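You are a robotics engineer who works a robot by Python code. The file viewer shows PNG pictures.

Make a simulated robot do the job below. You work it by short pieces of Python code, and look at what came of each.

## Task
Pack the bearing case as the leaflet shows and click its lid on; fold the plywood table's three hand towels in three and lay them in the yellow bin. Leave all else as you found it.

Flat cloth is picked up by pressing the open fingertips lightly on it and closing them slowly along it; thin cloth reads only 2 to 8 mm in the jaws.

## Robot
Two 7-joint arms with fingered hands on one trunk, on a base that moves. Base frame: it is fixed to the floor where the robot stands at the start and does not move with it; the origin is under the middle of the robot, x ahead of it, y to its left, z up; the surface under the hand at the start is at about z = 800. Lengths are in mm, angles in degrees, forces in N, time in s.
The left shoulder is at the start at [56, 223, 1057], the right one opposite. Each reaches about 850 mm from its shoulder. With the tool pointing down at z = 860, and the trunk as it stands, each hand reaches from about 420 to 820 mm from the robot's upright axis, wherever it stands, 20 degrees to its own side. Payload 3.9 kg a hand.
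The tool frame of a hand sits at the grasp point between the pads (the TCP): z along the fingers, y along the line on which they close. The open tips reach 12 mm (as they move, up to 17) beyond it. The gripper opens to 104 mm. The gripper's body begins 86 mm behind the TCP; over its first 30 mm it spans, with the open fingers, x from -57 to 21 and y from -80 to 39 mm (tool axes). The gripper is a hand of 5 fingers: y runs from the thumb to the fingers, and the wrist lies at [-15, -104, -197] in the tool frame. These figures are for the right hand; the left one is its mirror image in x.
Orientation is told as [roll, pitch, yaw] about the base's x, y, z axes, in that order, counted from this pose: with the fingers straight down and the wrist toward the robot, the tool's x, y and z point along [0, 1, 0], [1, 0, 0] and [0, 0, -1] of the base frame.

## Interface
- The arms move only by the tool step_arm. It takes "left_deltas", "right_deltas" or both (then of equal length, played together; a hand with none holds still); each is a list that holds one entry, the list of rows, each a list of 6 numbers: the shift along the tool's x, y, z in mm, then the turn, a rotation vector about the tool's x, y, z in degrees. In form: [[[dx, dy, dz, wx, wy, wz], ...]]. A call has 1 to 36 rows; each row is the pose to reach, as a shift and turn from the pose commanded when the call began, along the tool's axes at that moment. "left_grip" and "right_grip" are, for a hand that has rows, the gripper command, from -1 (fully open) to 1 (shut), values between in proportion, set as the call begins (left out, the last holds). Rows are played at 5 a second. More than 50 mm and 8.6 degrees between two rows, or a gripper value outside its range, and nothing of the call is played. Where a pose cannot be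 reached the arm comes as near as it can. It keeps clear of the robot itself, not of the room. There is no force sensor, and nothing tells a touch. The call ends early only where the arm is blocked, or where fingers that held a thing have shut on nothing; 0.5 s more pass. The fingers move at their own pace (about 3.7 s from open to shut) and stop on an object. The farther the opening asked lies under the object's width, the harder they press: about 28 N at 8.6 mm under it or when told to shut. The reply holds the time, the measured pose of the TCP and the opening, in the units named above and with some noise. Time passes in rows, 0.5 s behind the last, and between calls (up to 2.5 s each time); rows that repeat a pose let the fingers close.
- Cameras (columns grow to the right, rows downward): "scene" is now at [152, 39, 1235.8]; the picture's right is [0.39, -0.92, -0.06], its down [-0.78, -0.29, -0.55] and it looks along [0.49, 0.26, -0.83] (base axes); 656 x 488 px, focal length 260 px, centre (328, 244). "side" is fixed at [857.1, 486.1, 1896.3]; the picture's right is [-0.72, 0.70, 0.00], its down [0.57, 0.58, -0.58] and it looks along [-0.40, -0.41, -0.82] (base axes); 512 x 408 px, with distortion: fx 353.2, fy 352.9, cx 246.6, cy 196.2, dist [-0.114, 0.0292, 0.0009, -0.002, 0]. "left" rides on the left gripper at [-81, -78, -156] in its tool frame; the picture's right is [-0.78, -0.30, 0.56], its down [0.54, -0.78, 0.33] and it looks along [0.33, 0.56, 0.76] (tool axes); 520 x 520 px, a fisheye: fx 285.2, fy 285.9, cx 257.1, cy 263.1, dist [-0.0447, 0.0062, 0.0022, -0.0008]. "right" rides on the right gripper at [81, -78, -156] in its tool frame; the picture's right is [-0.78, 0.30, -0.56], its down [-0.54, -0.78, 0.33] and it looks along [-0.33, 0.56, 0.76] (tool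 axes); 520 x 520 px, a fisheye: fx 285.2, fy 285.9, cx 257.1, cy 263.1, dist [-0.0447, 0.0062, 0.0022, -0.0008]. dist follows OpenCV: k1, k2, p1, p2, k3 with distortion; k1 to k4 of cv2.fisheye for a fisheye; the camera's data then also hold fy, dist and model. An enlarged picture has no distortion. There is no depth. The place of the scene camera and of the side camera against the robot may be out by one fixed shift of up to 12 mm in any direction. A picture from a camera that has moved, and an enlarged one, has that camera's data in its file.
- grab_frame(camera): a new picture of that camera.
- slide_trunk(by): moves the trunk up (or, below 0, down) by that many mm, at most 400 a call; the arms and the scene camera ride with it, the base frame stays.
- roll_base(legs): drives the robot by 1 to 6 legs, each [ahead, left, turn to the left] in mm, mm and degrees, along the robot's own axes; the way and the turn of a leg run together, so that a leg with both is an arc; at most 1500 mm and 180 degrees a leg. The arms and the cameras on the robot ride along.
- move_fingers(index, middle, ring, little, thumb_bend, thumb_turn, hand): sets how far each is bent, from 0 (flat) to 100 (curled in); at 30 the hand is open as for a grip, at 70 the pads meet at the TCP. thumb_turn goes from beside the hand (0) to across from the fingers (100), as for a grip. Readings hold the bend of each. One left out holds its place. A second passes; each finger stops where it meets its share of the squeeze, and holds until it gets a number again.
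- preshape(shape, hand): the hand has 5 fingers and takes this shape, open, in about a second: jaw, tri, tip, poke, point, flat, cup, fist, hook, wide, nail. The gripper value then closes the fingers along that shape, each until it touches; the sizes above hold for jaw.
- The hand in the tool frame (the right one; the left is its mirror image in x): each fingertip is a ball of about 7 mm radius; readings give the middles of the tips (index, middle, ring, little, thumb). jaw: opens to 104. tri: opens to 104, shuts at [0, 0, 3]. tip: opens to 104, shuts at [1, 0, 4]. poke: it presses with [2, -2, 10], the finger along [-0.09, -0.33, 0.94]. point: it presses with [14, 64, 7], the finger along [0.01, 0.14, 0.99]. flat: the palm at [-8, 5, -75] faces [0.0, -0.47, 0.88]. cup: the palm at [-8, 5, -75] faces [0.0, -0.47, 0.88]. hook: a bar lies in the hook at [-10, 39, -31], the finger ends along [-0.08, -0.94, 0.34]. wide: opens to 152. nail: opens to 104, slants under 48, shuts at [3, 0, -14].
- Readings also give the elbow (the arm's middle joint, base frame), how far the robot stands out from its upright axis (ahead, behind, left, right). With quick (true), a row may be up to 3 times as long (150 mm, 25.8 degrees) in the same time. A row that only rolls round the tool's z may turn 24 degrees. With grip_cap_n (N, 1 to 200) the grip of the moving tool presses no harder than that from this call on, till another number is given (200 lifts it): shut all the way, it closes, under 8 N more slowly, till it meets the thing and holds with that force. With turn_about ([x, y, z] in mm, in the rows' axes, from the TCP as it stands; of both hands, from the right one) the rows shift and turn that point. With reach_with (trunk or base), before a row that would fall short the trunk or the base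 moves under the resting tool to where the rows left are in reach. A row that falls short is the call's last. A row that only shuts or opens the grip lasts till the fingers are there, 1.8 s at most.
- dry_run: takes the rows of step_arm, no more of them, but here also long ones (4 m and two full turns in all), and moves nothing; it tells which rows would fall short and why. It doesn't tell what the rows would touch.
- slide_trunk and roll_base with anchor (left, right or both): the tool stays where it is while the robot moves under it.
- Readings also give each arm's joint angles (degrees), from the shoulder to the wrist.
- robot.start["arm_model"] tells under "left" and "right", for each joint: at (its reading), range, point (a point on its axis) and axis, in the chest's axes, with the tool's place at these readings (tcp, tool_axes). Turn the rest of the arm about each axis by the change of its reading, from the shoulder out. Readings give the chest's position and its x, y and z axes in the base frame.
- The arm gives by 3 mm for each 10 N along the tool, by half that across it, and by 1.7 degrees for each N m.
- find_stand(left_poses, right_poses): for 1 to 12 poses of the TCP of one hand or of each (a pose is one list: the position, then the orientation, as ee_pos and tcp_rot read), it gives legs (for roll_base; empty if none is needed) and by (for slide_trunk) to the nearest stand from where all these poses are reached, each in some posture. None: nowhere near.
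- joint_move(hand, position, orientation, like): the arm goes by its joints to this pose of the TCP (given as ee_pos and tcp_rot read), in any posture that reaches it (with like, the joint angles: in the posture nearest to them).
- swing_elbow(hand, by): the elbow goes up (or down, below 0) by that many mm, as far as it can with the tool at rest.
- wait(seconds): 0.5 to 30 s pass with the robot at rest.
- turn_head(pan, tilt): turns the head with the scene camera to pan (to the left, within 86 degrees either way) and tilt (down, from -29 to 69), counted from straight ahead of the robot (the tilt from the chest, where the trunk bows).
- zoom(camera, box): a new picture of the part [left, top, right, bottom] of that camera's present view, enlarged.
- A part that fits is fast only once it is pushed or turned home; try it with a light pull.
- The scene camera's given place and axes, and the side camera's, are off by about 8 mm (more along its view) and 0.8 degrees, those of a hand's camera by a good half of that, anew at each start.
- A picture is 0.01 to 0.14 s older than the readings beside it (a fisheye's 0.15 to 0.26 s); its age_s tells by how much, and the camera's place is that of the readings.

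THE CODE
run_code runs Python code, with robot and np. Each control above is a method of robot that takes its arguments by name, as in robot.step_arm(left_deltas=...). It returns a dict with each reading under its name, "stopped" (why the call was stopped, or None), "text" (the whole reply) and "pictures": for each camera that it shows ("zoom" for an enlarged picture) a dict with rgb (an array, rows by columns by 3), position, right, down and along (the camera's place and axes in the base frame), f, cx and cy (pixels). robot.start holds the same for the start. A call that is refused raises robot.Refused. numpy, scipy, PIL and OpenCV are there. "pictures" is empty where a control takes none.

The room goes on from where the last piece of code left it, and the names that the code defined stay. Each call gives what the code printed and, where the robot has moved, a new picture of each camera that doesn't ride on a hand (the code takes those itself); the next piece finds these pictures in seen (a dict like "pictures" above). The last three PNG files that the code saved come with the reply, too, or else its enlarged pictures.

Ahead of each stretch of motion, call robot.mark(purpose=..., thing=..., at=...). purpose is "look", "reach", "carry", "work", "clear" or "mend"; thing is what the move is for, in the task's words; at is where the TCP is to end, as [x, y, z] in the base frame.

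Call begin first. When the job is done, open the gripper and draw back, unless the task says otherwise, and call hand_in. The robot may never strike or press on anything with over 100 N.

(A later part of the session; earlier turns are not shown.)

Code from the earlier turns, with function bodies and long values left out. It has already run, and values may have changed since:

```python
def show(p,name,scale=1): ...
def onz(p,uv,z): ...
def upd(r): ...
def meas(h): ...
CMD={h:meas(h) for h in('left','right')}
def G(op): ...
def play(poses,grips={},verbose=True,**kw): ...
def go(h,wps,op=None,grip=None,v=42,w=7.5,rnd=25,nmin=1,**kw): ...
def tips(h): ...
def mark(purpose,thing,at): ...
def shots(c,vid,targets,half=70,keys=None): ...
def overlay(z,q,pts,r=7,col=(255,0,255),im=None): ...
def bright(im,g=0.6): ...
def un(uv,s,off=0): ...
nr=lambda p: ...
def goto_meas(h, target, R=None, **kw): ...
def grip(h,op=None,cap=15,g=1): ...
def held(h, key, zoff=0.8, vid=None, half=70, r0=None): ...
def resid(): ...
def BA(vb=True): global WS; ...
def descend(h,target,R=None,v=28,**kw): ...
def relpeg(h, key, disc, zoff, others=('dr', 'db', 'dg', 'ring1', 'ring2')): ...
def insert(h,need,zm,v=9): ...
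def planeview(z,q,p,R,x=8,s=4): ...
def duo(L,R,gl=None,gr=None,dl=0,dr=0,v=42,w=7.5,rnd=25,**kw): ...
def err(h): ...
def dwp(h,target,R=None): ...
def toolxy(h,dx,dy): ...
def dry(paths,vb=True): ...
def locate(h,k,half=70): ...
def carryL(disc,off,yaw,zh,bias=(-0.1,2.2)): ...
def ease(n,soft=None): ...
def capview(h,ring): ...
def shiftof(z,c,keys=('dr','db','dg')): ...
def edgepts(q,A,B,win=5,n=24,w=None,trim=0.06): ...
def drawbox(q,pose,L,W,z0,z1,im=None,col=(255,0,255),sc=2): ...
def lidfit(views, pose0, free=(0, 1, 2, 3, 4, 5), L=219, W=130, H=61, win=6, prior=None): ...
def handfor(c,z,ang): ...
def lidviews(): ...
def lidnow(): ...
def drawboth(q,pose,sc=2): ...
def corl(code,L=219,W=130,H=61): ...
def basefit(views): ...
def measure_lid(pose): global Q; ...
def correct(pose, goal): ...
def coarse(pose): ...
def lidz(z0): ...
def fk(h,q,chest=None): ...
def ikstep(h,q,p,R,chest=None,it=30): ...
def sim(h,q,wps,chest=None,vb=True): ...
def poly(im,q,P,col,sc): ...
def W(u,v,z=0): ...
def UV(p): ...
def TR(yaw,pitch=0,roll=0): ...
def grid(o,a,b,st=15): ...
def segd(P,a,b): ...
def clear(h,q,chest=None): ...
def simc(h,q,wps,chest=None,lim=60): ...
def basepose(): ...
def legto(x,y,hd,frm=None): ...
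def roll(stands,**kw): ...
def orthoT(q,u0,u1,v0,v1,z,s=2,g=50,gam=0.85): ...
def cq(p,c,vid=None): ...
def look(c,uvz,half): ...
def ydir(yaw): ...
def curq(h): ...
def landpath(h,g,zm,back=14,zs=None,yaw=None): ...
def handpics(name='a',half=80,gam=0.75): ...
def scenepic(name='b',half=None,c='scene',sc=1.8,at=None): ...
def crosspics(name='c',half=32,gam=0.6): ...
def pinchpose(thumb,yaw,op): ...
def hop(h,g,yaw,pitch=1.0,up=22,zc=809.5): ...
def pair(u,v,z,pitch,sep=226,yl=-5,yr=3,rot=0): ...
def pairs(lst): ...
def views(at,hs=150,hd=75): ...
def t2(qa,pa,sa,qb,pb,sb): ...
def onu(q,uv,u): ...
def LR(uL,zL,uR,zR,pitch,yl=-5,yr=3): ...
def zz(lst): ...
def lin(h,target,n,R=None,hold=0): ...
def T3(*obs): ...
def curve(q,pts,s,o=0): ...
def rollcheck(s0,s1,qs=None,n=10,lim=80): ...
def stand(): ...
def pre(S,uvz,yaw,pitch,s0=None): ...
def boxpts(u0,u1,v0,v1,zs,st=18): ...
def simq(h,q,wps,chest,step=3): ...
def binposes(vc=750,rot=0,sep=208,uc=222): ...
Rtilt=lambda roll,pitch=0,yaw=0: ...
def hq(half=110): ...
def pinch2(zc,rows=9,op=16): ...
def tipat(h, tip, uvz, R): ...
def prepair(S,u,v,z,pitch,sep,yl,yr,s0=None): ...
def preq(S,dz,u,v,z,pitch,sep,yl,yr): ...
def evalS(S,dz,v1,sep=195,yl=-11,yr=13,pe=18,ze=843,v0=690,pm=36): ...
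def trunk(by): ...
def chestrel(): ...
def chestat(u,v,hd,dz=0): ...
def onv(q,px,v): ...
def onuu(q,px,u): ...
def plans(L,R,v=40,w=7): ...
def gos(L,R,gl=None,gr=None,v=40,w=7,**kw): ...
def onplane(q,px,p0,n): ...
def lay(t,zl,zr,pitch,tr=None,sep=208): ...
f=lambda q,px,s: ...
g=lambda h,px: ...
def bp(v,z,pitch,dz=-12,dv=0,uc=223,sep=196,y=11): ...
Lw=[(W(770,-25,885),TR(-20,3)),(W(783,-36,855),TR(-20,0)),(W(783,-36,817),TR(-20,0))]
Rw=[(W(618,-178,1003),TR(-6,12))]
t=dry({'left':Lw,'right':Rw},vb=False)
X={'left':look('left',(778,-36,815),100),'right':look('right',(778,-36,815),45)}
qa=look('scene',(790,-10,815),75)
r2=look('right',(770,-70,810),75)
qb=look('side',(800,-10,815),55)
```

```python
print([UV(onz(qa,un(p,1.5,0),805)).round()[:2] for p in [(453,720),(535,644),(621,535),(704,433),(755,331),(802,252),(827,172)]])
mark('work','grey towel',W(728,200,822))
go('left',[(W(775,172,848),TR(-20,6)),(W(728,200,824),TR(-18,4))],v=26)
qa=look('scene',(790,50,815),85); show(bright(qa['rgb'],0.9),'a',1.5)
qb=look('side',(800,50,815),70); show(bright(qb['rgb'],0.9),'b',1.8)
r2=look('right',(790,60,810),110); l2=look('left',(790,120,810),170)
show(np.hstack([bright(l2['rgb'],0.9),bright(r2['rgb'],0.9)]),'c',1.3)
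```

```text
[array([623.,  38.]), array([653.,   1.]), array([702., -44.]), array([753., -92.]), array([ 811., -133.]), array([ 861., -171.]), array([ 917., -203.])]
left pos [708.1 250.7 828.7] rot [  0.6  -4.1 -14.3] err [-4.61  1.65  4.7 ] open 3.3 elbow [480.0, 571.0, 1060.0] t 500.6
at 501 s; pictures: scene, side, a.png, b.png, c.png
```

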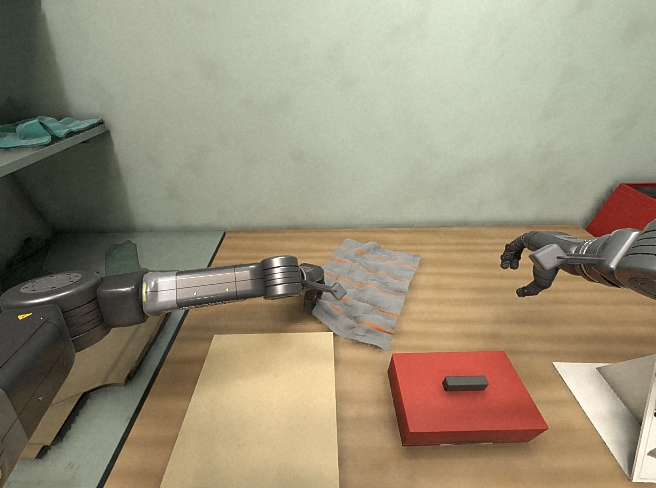

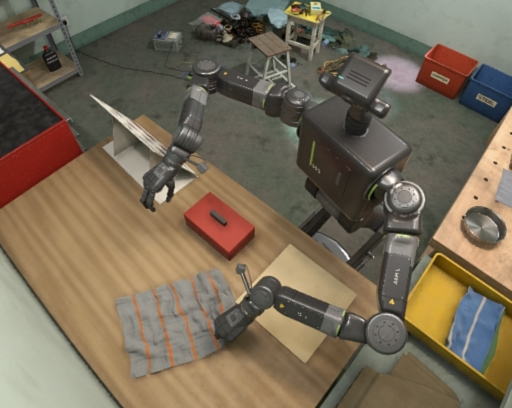

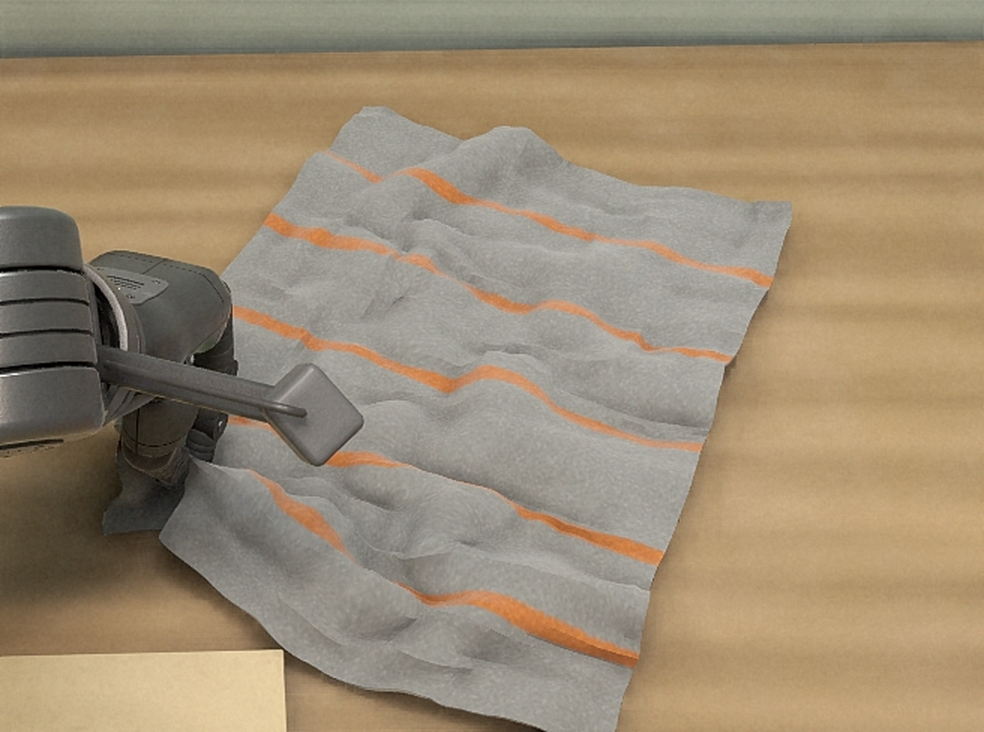

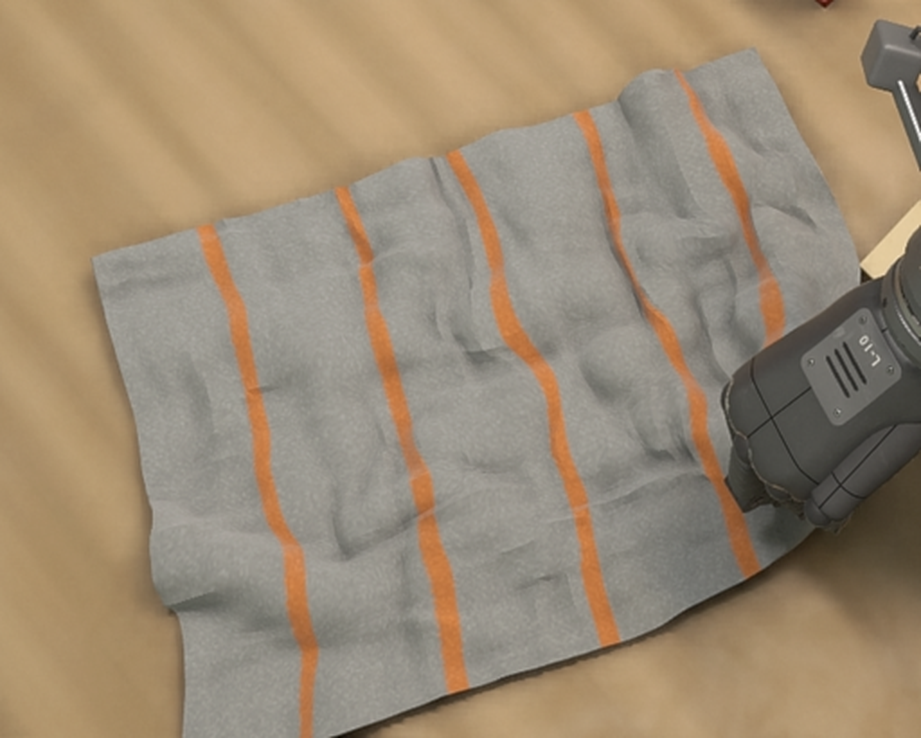

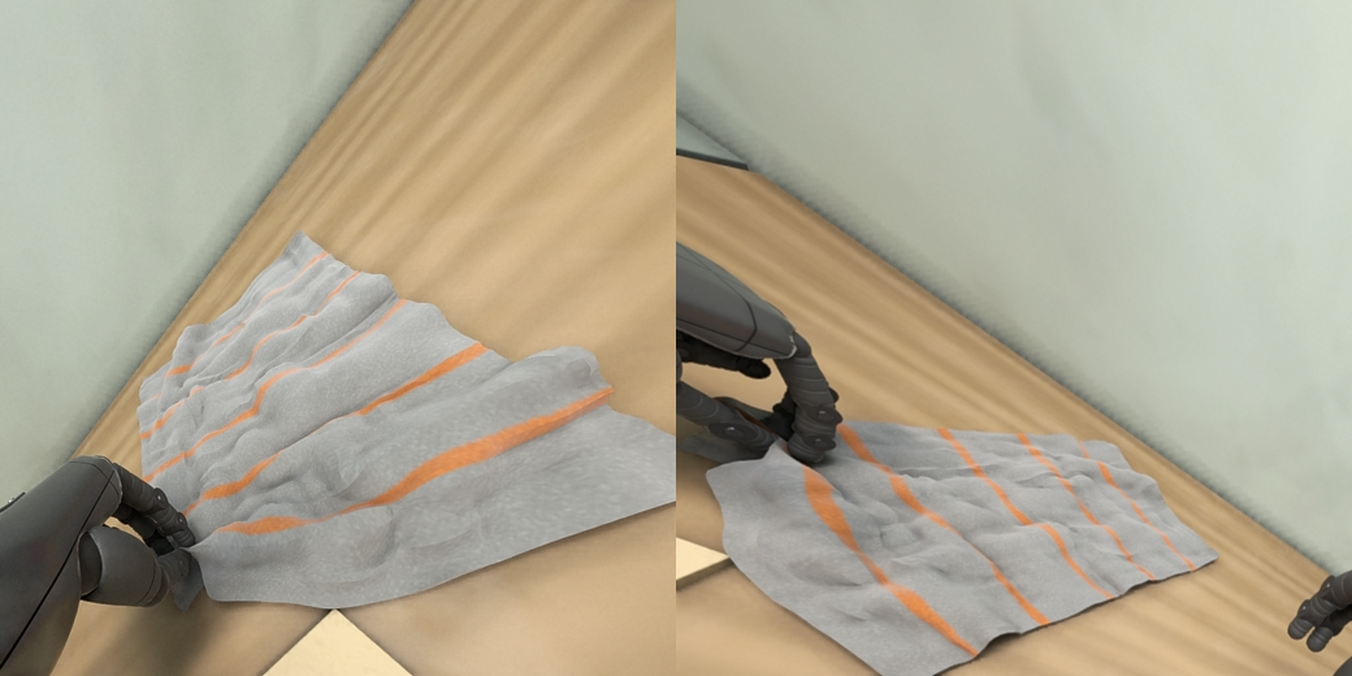

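```python
Rb=[f(qb,p,1.8) for p in [(752,46),(677,70),(582,113),(453,152),(341,187),(206,226),(93,258)]]; Lb=[f(qb,p,1.8) for p in [(752,574),(611,644),(457,691),(306,737)]]
print('side R',np.round(Rb).tolist(),np.round(np.linalg.norm(np.diff(Rb,axis=0),axis=1)),'L',np.round(Lb).tolist(),np.round(np.linalg.norm(np.diff(Lb,axis=0),axis=1)))
print('width',np.linalg.norm(Lb[0]-Rb[2]),np.linalg.norm(Lb[1]-Rb[3]),np.linalg.norm(Lb[2]-Rb[4]))
print('st2 in',f(qb,(600,165),1.8).round(),f(qb,(731,515),1.8).round(),'scene R',f(qa,(661,557),1.5).round(),f(qa,(600,540),1.5).round(), 'right cam',f(r2,(1043-676,622),1.3).round())
d=Lb[0]-Rb[2]; print('rot',np.degrees(np.arctan2(d[1],d[0]))-90)
```

```text
side R [[590.0, 32.0], [626.0, 12.0], [677.0, -7.0], [736.0, -41.0], [787.0, -70.0], [847.0, -105.0], [895.0, -134.0]] [42. 54. 69. 59. 69. 57.] L [[777.0, 219.0], [842.0, 192.0], [902.0, 155.0], [960.0, 119.0]] [70. 71. 68.]
width 247.825832800543 256.45889295983284 252.32253269173185
st2 in [690.  21.] [765. 193.] scene R [680.  -8.] [689.  17.] right cam [680.  -2.]
rot -23.964151953886855
at 501 s; pictures: none, as the robot has not moved
```

```python
Lw=[(W(740,198,858),TR(-26,2)),(W(777,188,848),TR(-38,0))]
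Rw=[(W(672,-60,930),TR(-10,5)),(W(700,17,848),TR(-10,0))]
simc('left',curq('left'),Lw+[(W(777,188,807),TR(-38,0))]); simc('right',curq('right'),Rw+[(W(700,17,807),TR(-10,0))])
t=dry({'left':Lw+[(W(777,188,807),TR(-38,0))],'right':Rw+[(W(700,17,807),TR(-10,0))]},vb=False); print(t[:200])
if 'every row' in t:
    mark('reach','grey towel',W(738,103,808))
    a=[CMD['left']]*4+lin('left',CMD['left'][0]+[0,0,8],2)
    play({'left':a},{'left':G(45)},verbose=False)
    gos(Lw,Rw,gl=G(45),gr=G(45),v=34)
    Q=hq(130); show(np.hstack([bright(Q['left']['rgb'],0.9),bright(Q['right']['rgb'],0.9)]),'c',1.3)
    qb=look('side',(800,50,815),70); show(bright(qb['rgb'],0.9),'b',1.8)
```

```text
l [740. 198. 858.] err 0/0 0 elb [ 524.  536. 1082.] q [ 74  42 -84  99  45 -59  54] {}
l [777. 188. 848.] err 0/0 0 elb [ 536.  513. 1087.] q [ 76  38 -85  84  61 -49  29] {}
l [777. 188. 807.] err 0/0 0 elb [ 533.  506. 1068.] q [ 73  37 -87  81  58 -45  29] {}
r [672. -60. 930.] err 0/0 0 elb [ 356. -284. 1149.] q [  91   38  -95  105 -133   68 -106] {}
r [700.  17. 848.] err 0/0 0 elb [ 410. -212. 1107.] q [  83   22  -98   89 -135   66 -103] {'leaflet': (52, 'elbow')}
r [700.  17. 807.] err 0/0 0 elb [ 409. -205. 1085.] q [  80   20 -100   86 -139   63 -102] {'leaflet': (52, 'elbow')}
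every row is in reach
left fingertips at the last pose, as now bent (base frame): [[759.0, 231.0, 809.0], [768.0, 248.0, 810.0], [768.0, 264.0, 878.0], [774.0, 275.0, 882.0], [754.0, 244.0, 811.0]]
ri
left pos [758.  240.8 852.9] rot [  0.3   0.3 -34.2] err [-4.41  0.39  4.9 ] open 45.1 elbow [499.0, 552.0, 1090.0] t 506.3
right pos [694.6  64.1 851.9] rot [ 0.  -0.1 -5.9] err [-2.62 -0.47  3.9 ] open 44.8 elbow [421.0, -186.0, 1113.0] t 506.3
at 506 s; pictures: scene, side, c.png, b.png
```

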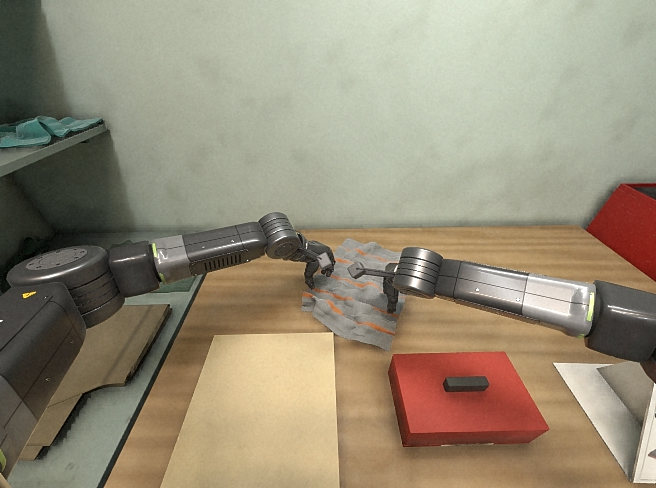

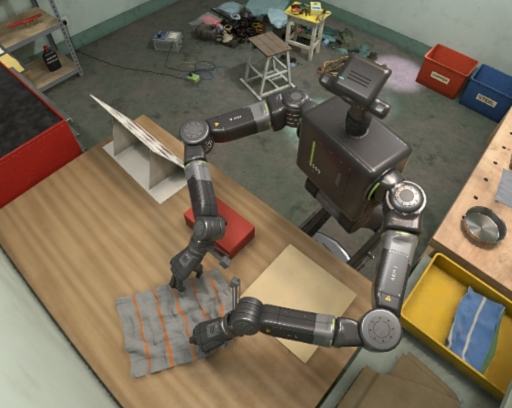

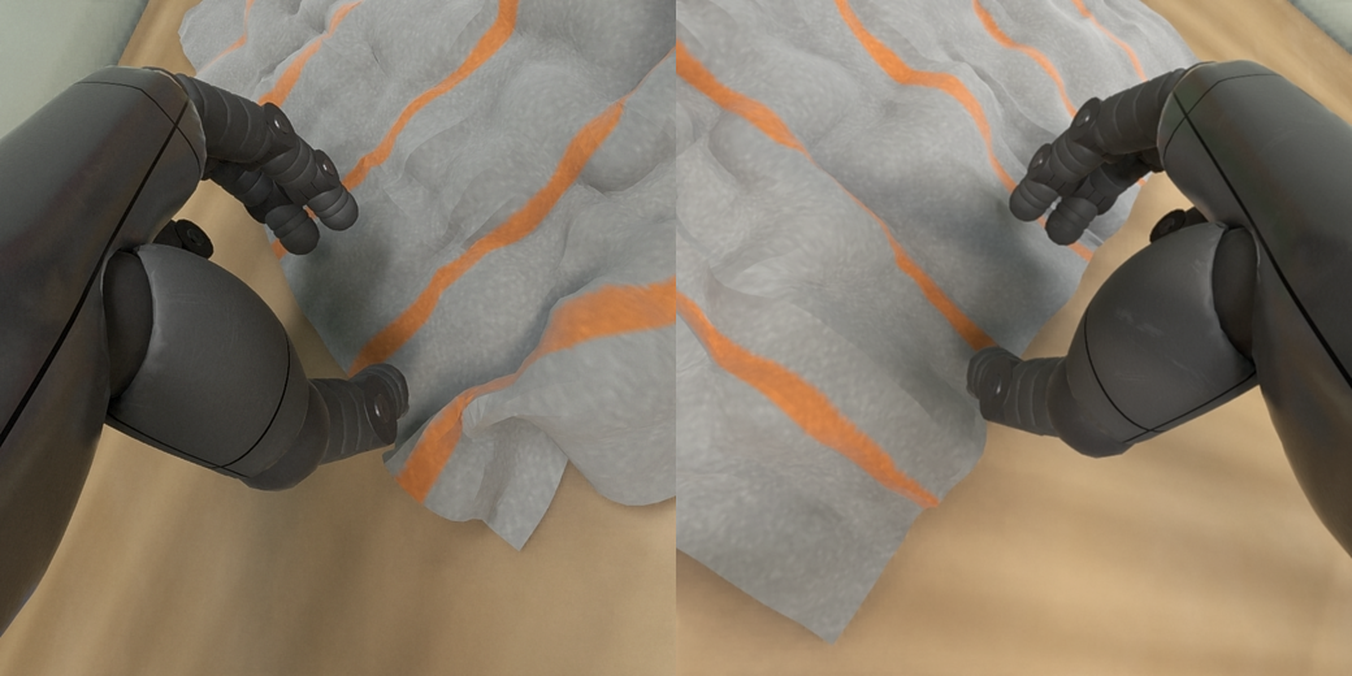

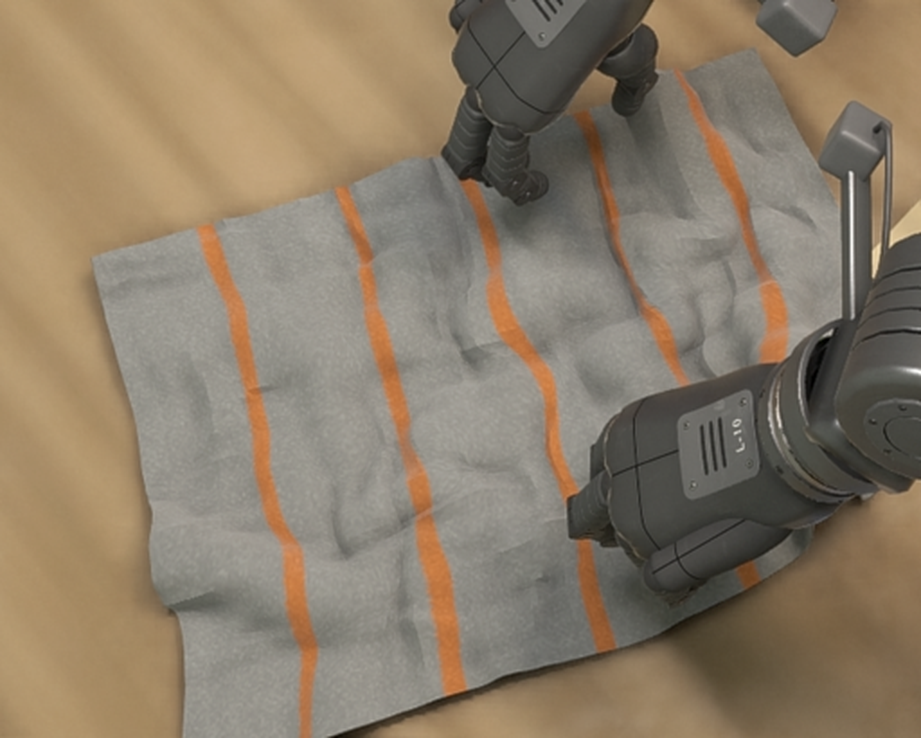

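```python
print('L st2',[g('left',p) for p in [(352,372),(400,335),(435,290)]],'edge',[g('left',p) for p in [(280,258),(310,320),(385,455)]],'st1',[g('left',p) for p in [(410,490),(470,400)]])
print('R st2',[g('right',p) for p in [(995,352),(950,312),(900,258)]],'edge',[g('right',p) for p in [(1092,258),(1040,328),(985,440)]],'st1',[g('right',p) for p in [(940,502),(860,450)]])
for h in CMD: print(h,UV(meas(h)[0]).round(),np.round([UV(t)[:2] for t in tips(h)],0)[[0,1,4]].tolist())
```

```text
L st2 [[785.0, 220.0], [772.0, 198.0], [766.0, 177.0]] edge [[844.0, 194.0], [813.0, 211.0], [758.0, 238.0]] st1 [[745.0, 242.0], [738.0, 205.0]]
R st2 [[684.0, -2.0], [693.0, 21.0], [707.0, 47.0]] edge [[741.0, -45.0], [700.0, -22.0], [652.0, -5.0]] st1 [[629.0, 8.0], [640.0, 41.0]]
left [773. 189. 853.] [[790.0, 164.0], [802.0, 177.0], [748.0, 208.0]]
right [697.  17. 852.] [[728.0, 19.0], [725.0, 3.0], [668.0, 22.0]]
at 506 s; pictures: none, as the robot has not moved
```

```python
Lw=[(W(780,186.5,805.5),TR(-38,0))]; Rw=[(W(701,17,806.5),TR(-10,0))]
a=plans(Lw,Rw,v=20); play({h:a[h]+[a[h][-1]] for h in a})
pinch2(0)
Q=hq(130); show(np.hstack([bright(Q['left']['rgb'],0.9),bright(Q['right']['rgb'],0.9)]),'c',1.3)
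qb=look('side',(800,50,815),70); show(bright(qb['rgb'],0.9),'b',1.8)
```

```text
left pos [761.2 239.9 812.5] rot [  0.2   0.  -34.1] err [-4.31  0.78  7.  ] open 45.1 elbow [498.0, 544.0, 1069.0] t 507.9
right pos [696.1  64.3 812.6] rot [ 0.  -0.2 -5.9] err [-2.12 -0.34  6.1 ] open 45.1 elbow [420.0, -179.0, 1092.0] t 507.9
STOPPED stopped in row 3 (left hand): the held thing left the tool; the commanded pose is now the measured one
time: 510.1
left_ee_pos: [760.1, 240.2, 812.8]
left_tcp_rot: [0.2, 0.2, -34.2]
left_opening: 16.3
left_shape: tri
left_bend: [64.0, 64.0, 95.0, 96.0, 64.0, 100.0]
left_fingertips: [[-8.5, 15.1, 3.9], [7.9, 14.7, 4.2], [24.7, -8.6, -56.1], [36.2, -8.1, -61.6], [-0.4, -16.4, 3.4]]
left_joint angles: [72.8, 36.7, -86.0, 82.0, 57.3, -46.6, 29.9]
left_elbow: [497.0, 544.0, 1070.0]
right_ee_pos: [696.2, 64.8, 811.9]
right_tcp_rot: [0.0, -0.1, -5.9]
right_opening: 12.2
right_shape: tri
right_bend: [69.0, 68.0, 99.0, 100.0, 65.0, 100.0]
right_fingertips: [[8.1, 10.0, 3.4], [-8.9, 10.6, 3.1], [-24.9, -5.7, -61.1], [-37.1, -6.5, -67.2], [0.5, -11.2, 1.4]]
right_joint angles: [80.4, 21.1, -100.0, 87.0, -138.9, 62.9, -101.4]
right_elbow: [421.0, -179.0, 1092.0]
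left joints allow a turn about the tool's z of: [80.0, -130.0]
right joints allow a turn about the tool's z of: [100.0, -40.0]
trunk travel left (down, up): [-278.0, 113.0]
robot x, y, heading: [149.8, 191.0, -9.7]
stands out: [650.0, 380.0, 470.0, 390.0]
chest position: [137.2, 197.9, 1163.3]
chest axes: [[0.9845, -0.168, -0.0494], [0.1682, 0.9858, -0.0006], [0.0488, -0.0077, 0.9988]]
head pan, tilt: [12.1, 36.1]
stopped in row 3 (left hand): the held thing left the tool; the commanded pose is now the measured one
left pos [760.3 239.6 813.3] rot [  0.3   0.2 -34.2] err [ 0.2 -0.6  0.5] open 0.0 elbow [498.0, 544.0, 1070.0] t 512.8
right pos [696.1  64.9 812.1] rot [ 0.1 -0.1 -5.8] err [-0.1  0.1  0.2] open 4.8 elbow [421.0, -179.0, 1092.0] t 512.8
[[-11.2, -1.2, 3.3], [8.3, 3.3, 5.0], [25.1, -4.3, -65.0], [37.2, -6.2, -69.5], [0.0, -7.0, 4.3]] [[8.4, 7.6, 2.4], [-9.2, 7.7, 3.0], [-25.0, -4.3, -65.5], [-37.3, -5.6, -70.2], [1.1, -8.4, 1.8]]
at 513 s; pictures: scene, side, c.png, b.png
```

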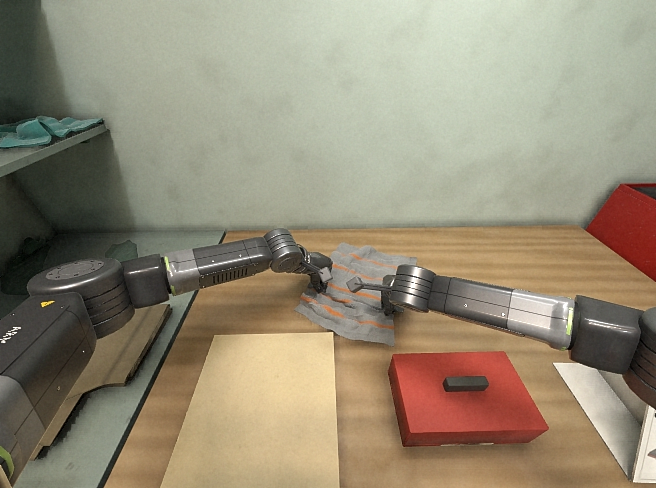

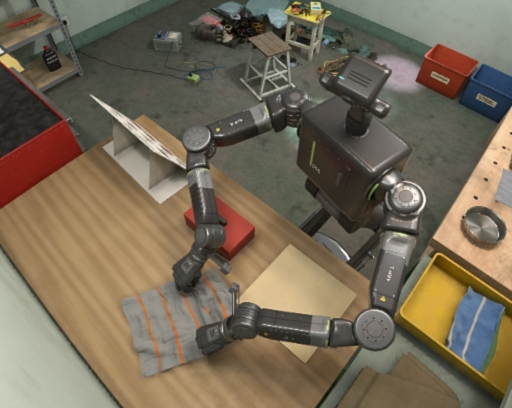

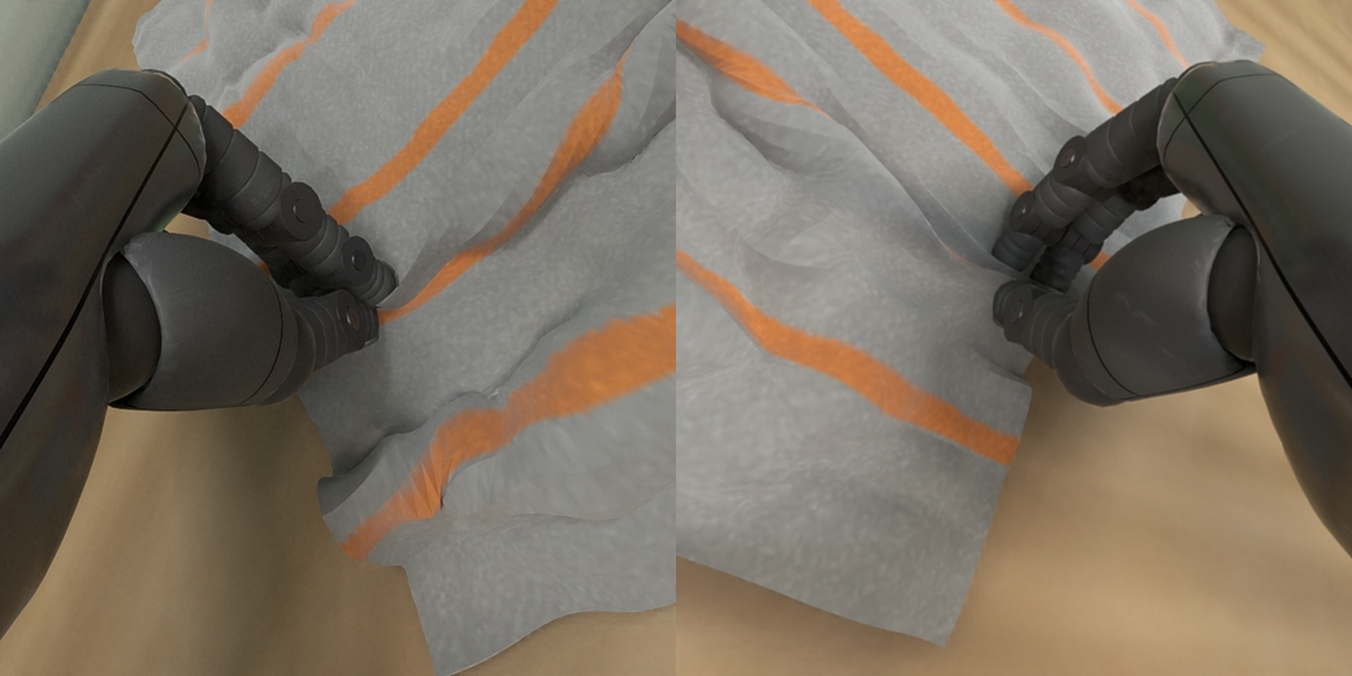

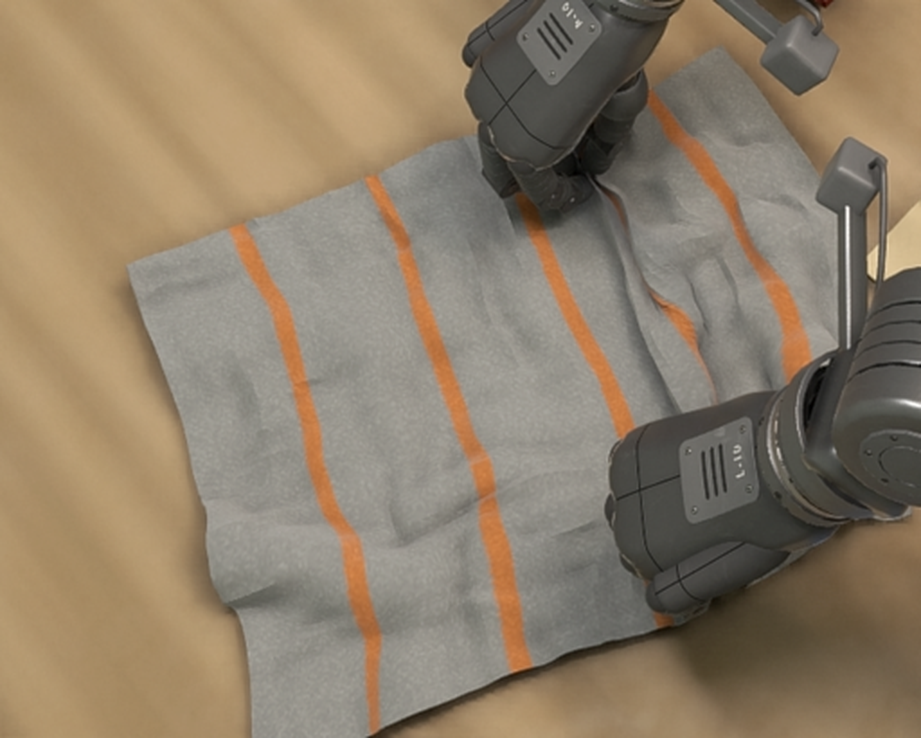

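```python
mark('carry','grey towel',W(220,712,1060))
La,Ra=pairs([(742,100,880,4,188,-14,14,-23)])
gos(La,Ra,v=28)
Q=hq(130); show(np.hstack([bright(Q['left']['rgb'],0.9),bright(Q['right']['rgb'],0.9)]),'c',1.3)
qa=look('scene',(742,100,850),85); show(bright(qa['rgb'],0.9),'a',1.5)
```

```text
left pos [764.6 238.9 879.3] rot [ -0.1  -3.8 -33.3] err [ 0.36 -0.16 -0.7 ] open 0.0 elbow [495.0, 561.0, 1091.0] t 514.2
right pos [702.7  61.1 879.8] rot [ 0.  -3.9 -4.9] err [-0.02 -0.31 -0.2 ] open 4.4 elbow [419.0, -194.0, 1125.0] t 514.2
at 514 s; pictures: scene, side, c.png, a.png
```

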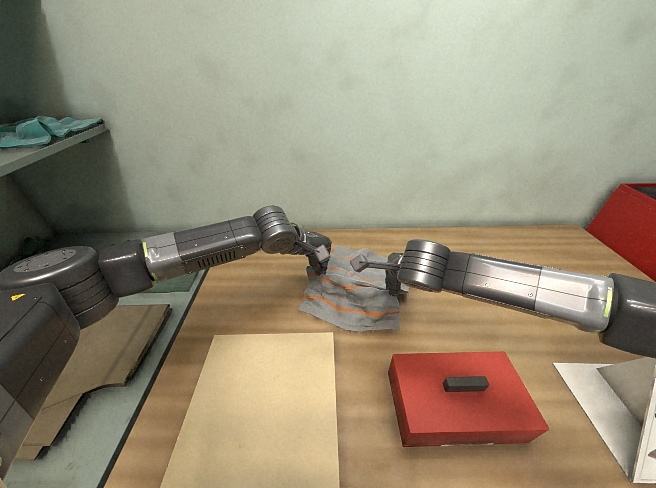

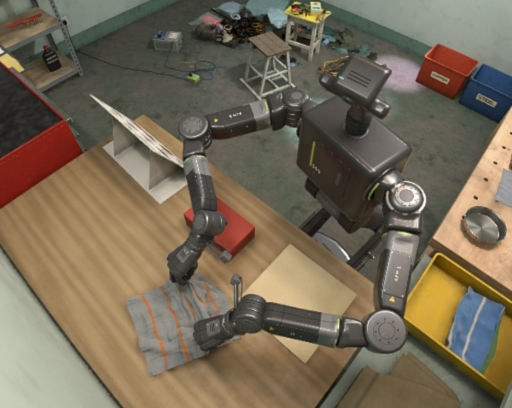

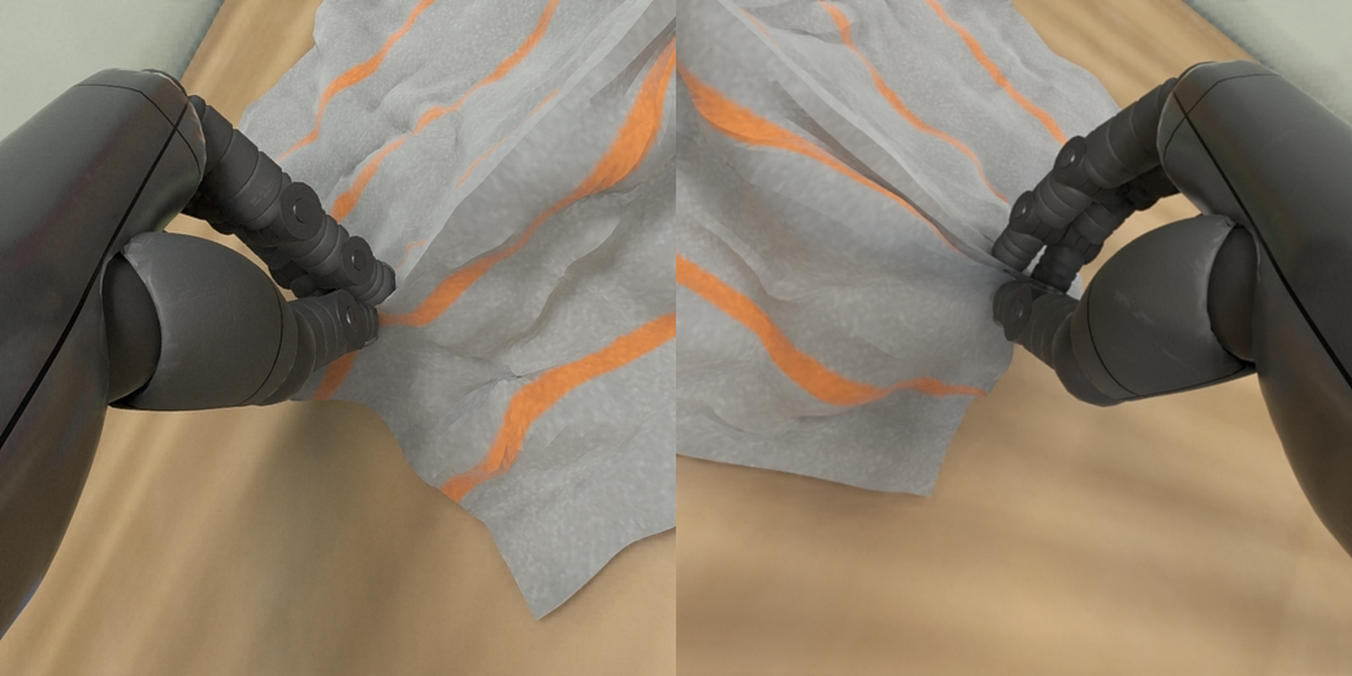

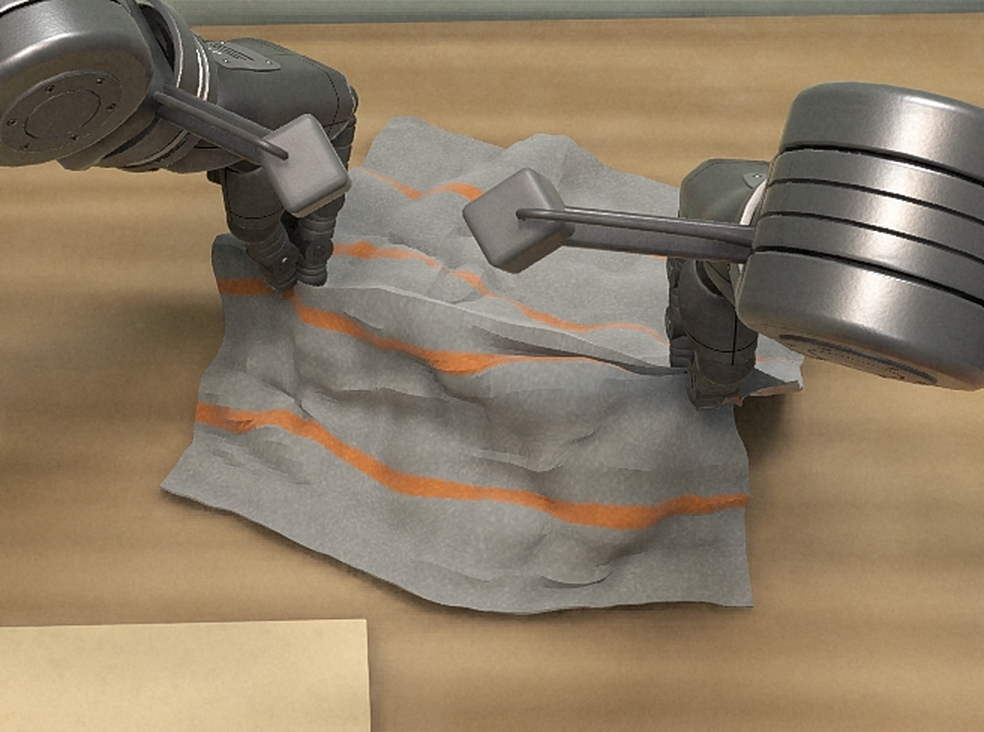

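```python
S=(150,150,90)
Lq,Rq=prepair(S,224,655,1160,15,189,-13,13)
print(UV(Lq[0]),UV(Rq[0]))
La,Ra=pairs([(725,60,1040,10,188,-14,14,-19)])
qL=simc('left',curq('left'),La+[Lq],lim=80); qR=simc('right',curq('right'),Ra+[Rq],lim=80)
rollcheck(stand(),S,{'left':qL,'right':qR},n=14,lim=90)
t=dry({'left':La+[Lq],'right':Ra+[Rq]},vb=False); print(t[:60])
if 'every row' in t:
    gos(La+[Lq],Ra+[Rq],v=34)
    c=UV((Lq[0]+Rq[0])/2)
    qa=look('scene',(c[0],c[1],1030),130); show(bright(qa['rgb'],0.9),'a',1.5)
    qb=look('side',(c[0],c[1],1030),75); show(bright(qb['rgb'],0.9),'b',1.5)
```

```text
[ 658.1    81.45 1160.  ] [ 613.66 -102.25 1160.  ]
l [ 756.  149. 1040.] err 0/0 0 elb [ 546.  514. 1153.] q [ 90  39 -76  99  58 -66  44] {}
l [ 658.   81. 1160.] err 0/0 0 elb [ 559.  448. 1225.] q [104  26 -72 108  58 -88  66] {}
r [ 694.  -29. 1040.] err 0/0 0 elb [ 368. -269. 1200.] q [ 101   34  -90  103 -125   71 -113] {'leaflet': (58, 'elbow')}
r [ 614. -102. 1160.] err 0/0 0 elb [ 269. -332. 1233.] q [ 112   54  -82  115 -110   73 -127] {}
left [ 129.  655. 1160.] {'shelf': (65, 'elbow')}
right [ 318.  655. 1160.] {'shelf': (83, 'fing')}
every row is in reach
left fingertips at the last pose, as n
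left pos [ 650.9  125.4 1159.1] rot [  0.2 -14.7 -22.7] err [-0.13 -0.62 -0.9 ] open 0.0 elbow [524.0, 486.0, 1229.0] t 518.0
right pos [ 618.8  -60.6 1158.7] rot [  0.  -14.9   3.2] err [-0.39 -0.32 -1.3 ] open 1.9 elbow [290.0, -311.0, 1232.0] t 518.0
at 519 s; pictures: scene, side, a.png, b.png
```

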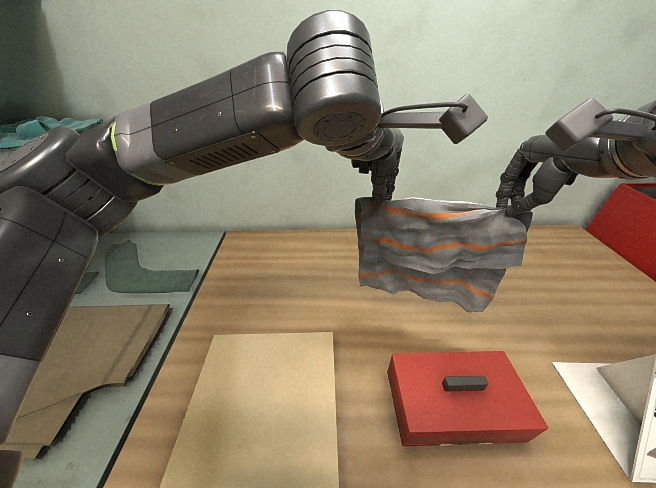

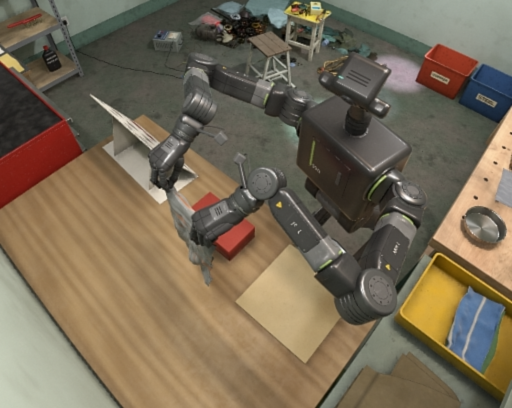

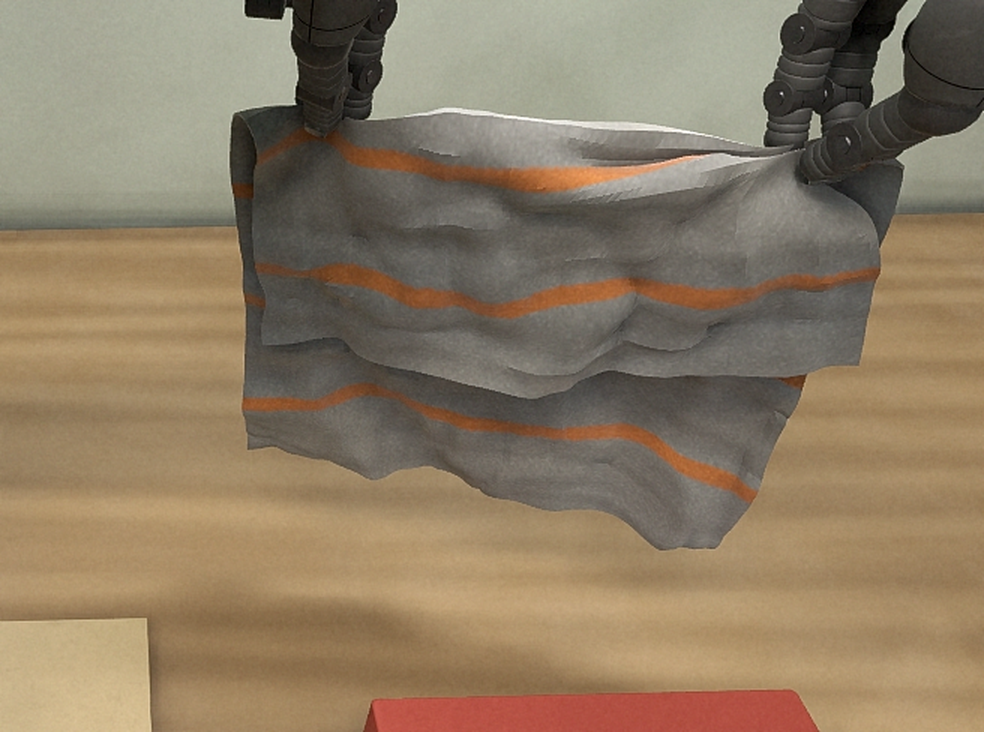

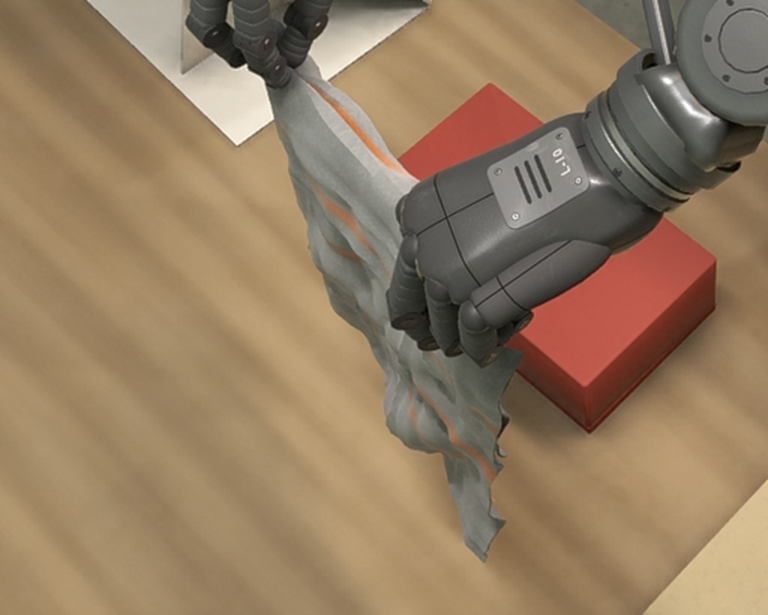

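```python
pl,pr=UV(meas('left')[0]),UV(meas('right')[0]); d=pl-pr; d[2]=0; d/=np.linalg.norm(d); n=np.array([d[1],-d[0],0]); c0=(pl+pr)/2
for side,off,pts in [('L long',8,[(235,118),(234,190),(244,300),(244,405),(248,448)]),('R long',8,[(903,165),(803,381),(754,495),(718,546)]),('L short',-10,[(255,160),(257,270),(262,344)]),('R short',-10,[(879,272),(859,364)]),('mid short',-10,[(530,180),(500,310),(530,398)])]:
    print(side,[ (round((p-c0)@d),round(p[2])) for p in [onplane(qa,un(px,1.5,0),c0+n*off,n) for px in pts]])
def rel(p): print('   lateral %.0f ahead %.0f z %.0f'%((p-c0)@d,(p-c0)@n,p[2]))
rel(T3((qa,(248,448),1.5,0),(qb,(484,561),1.5,0)))
X={'left':look('left',(c0[0],c0[1],1000),150),'right':look('right',(c0[0],c0[1],1000),150)}
show(np.hstack([bright(X['left']['rgb'],0.9),bright(X['right']['rgb'],0.9)]),'c',1.3)
```

```text
L long [(134, 1140), (133, 1101), (124, 1036), (119, 960), (114, 926)]
R long [(-131, 1148), (-139, 1031), (-147, 951), (-144, 907)]
L short [(122, 1130), (117, 1070), (111, 1023)]
R short [(-133, 1108), (-146, 1060)]
mid short [(8, 1134), (5, 1064), (-20, 1013)]
[680.2  95.7 915.4] [0.9, 0.9]
   lateral 114 ahead 18 z 915
at 520 s; pictures: c.png
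```

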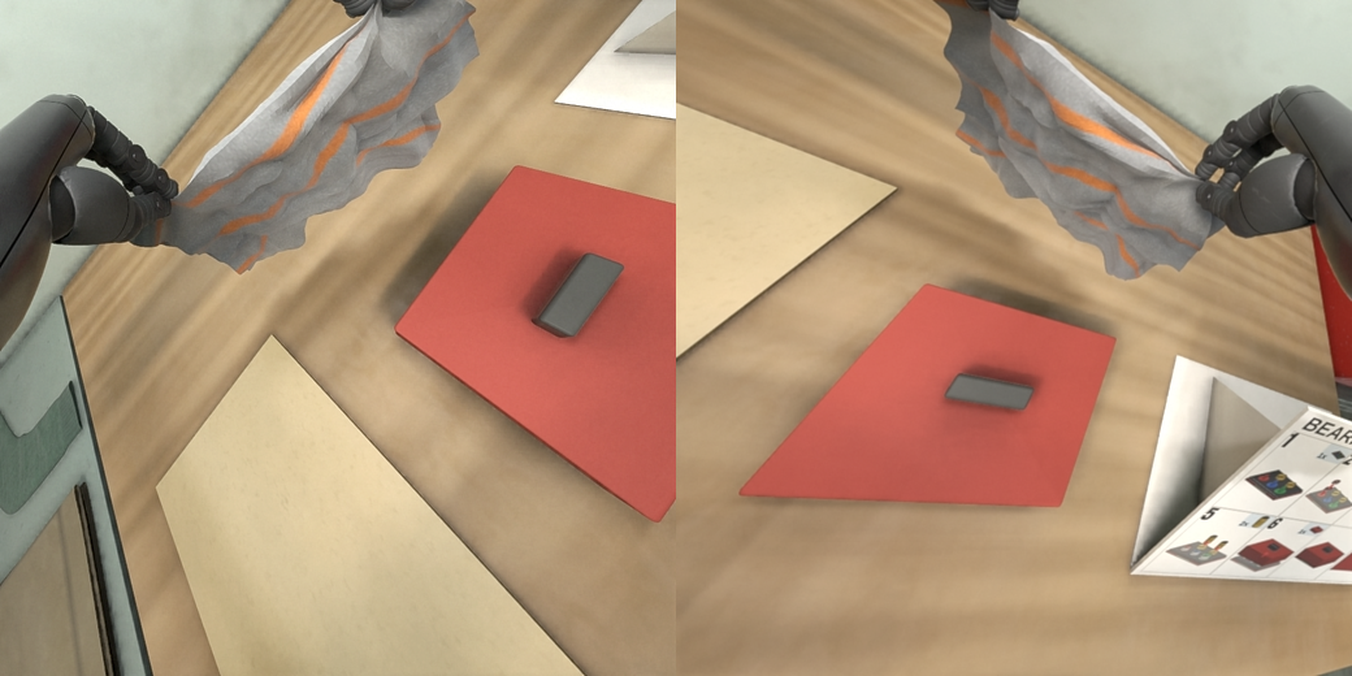

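```python
rollcheck(stand(),S,n=14,lim=90)
roll([S])
qa=look('scene',(220,660,980),150); show(bright(qa['rgb'],0.8),'a',1.5)
qb=look('side',(220,660,950),80); show(bright(qb['rgb'],0.8),'b',1.5)
print(UV(meas('left')[0]).round(),UV(meas('right')[0]).round(),stand())
```

```text
left [ 132.  655. 1159.] {'shelf': (68, 'elbow')}
right [ 321.  654. 1159.] {'shelf': (84, 'fing')}
legs [[-32.8, -18.5, 103.6]] -> [141.6 164.   93.9] uv [152.43 153.99   0.  ] stopped None
left pos [  91.3  666.4 1158.8] rot [  0.2 -14.7  80.7] err [ 0.63  0.01 -0.9 ] open 0.0 elbow [-230.0, 459.0, 1229.0] t 525.0
right pos [ 279.5  678.8 1159.1] rot [  0.  -15.  106.7] err [ 0.4 -0.3 -1.3] open 1.5 elbow [600.0, 418.0, 1232.0] t 525.0
[ 136.  659. 1159.] [ 325.  658. 1159.] (np.float64(152.4266015522224), np.float64(153.98925657084013), np.float64(90.0))
at 526 s; pictures: scene, side, a.png, b.png
```

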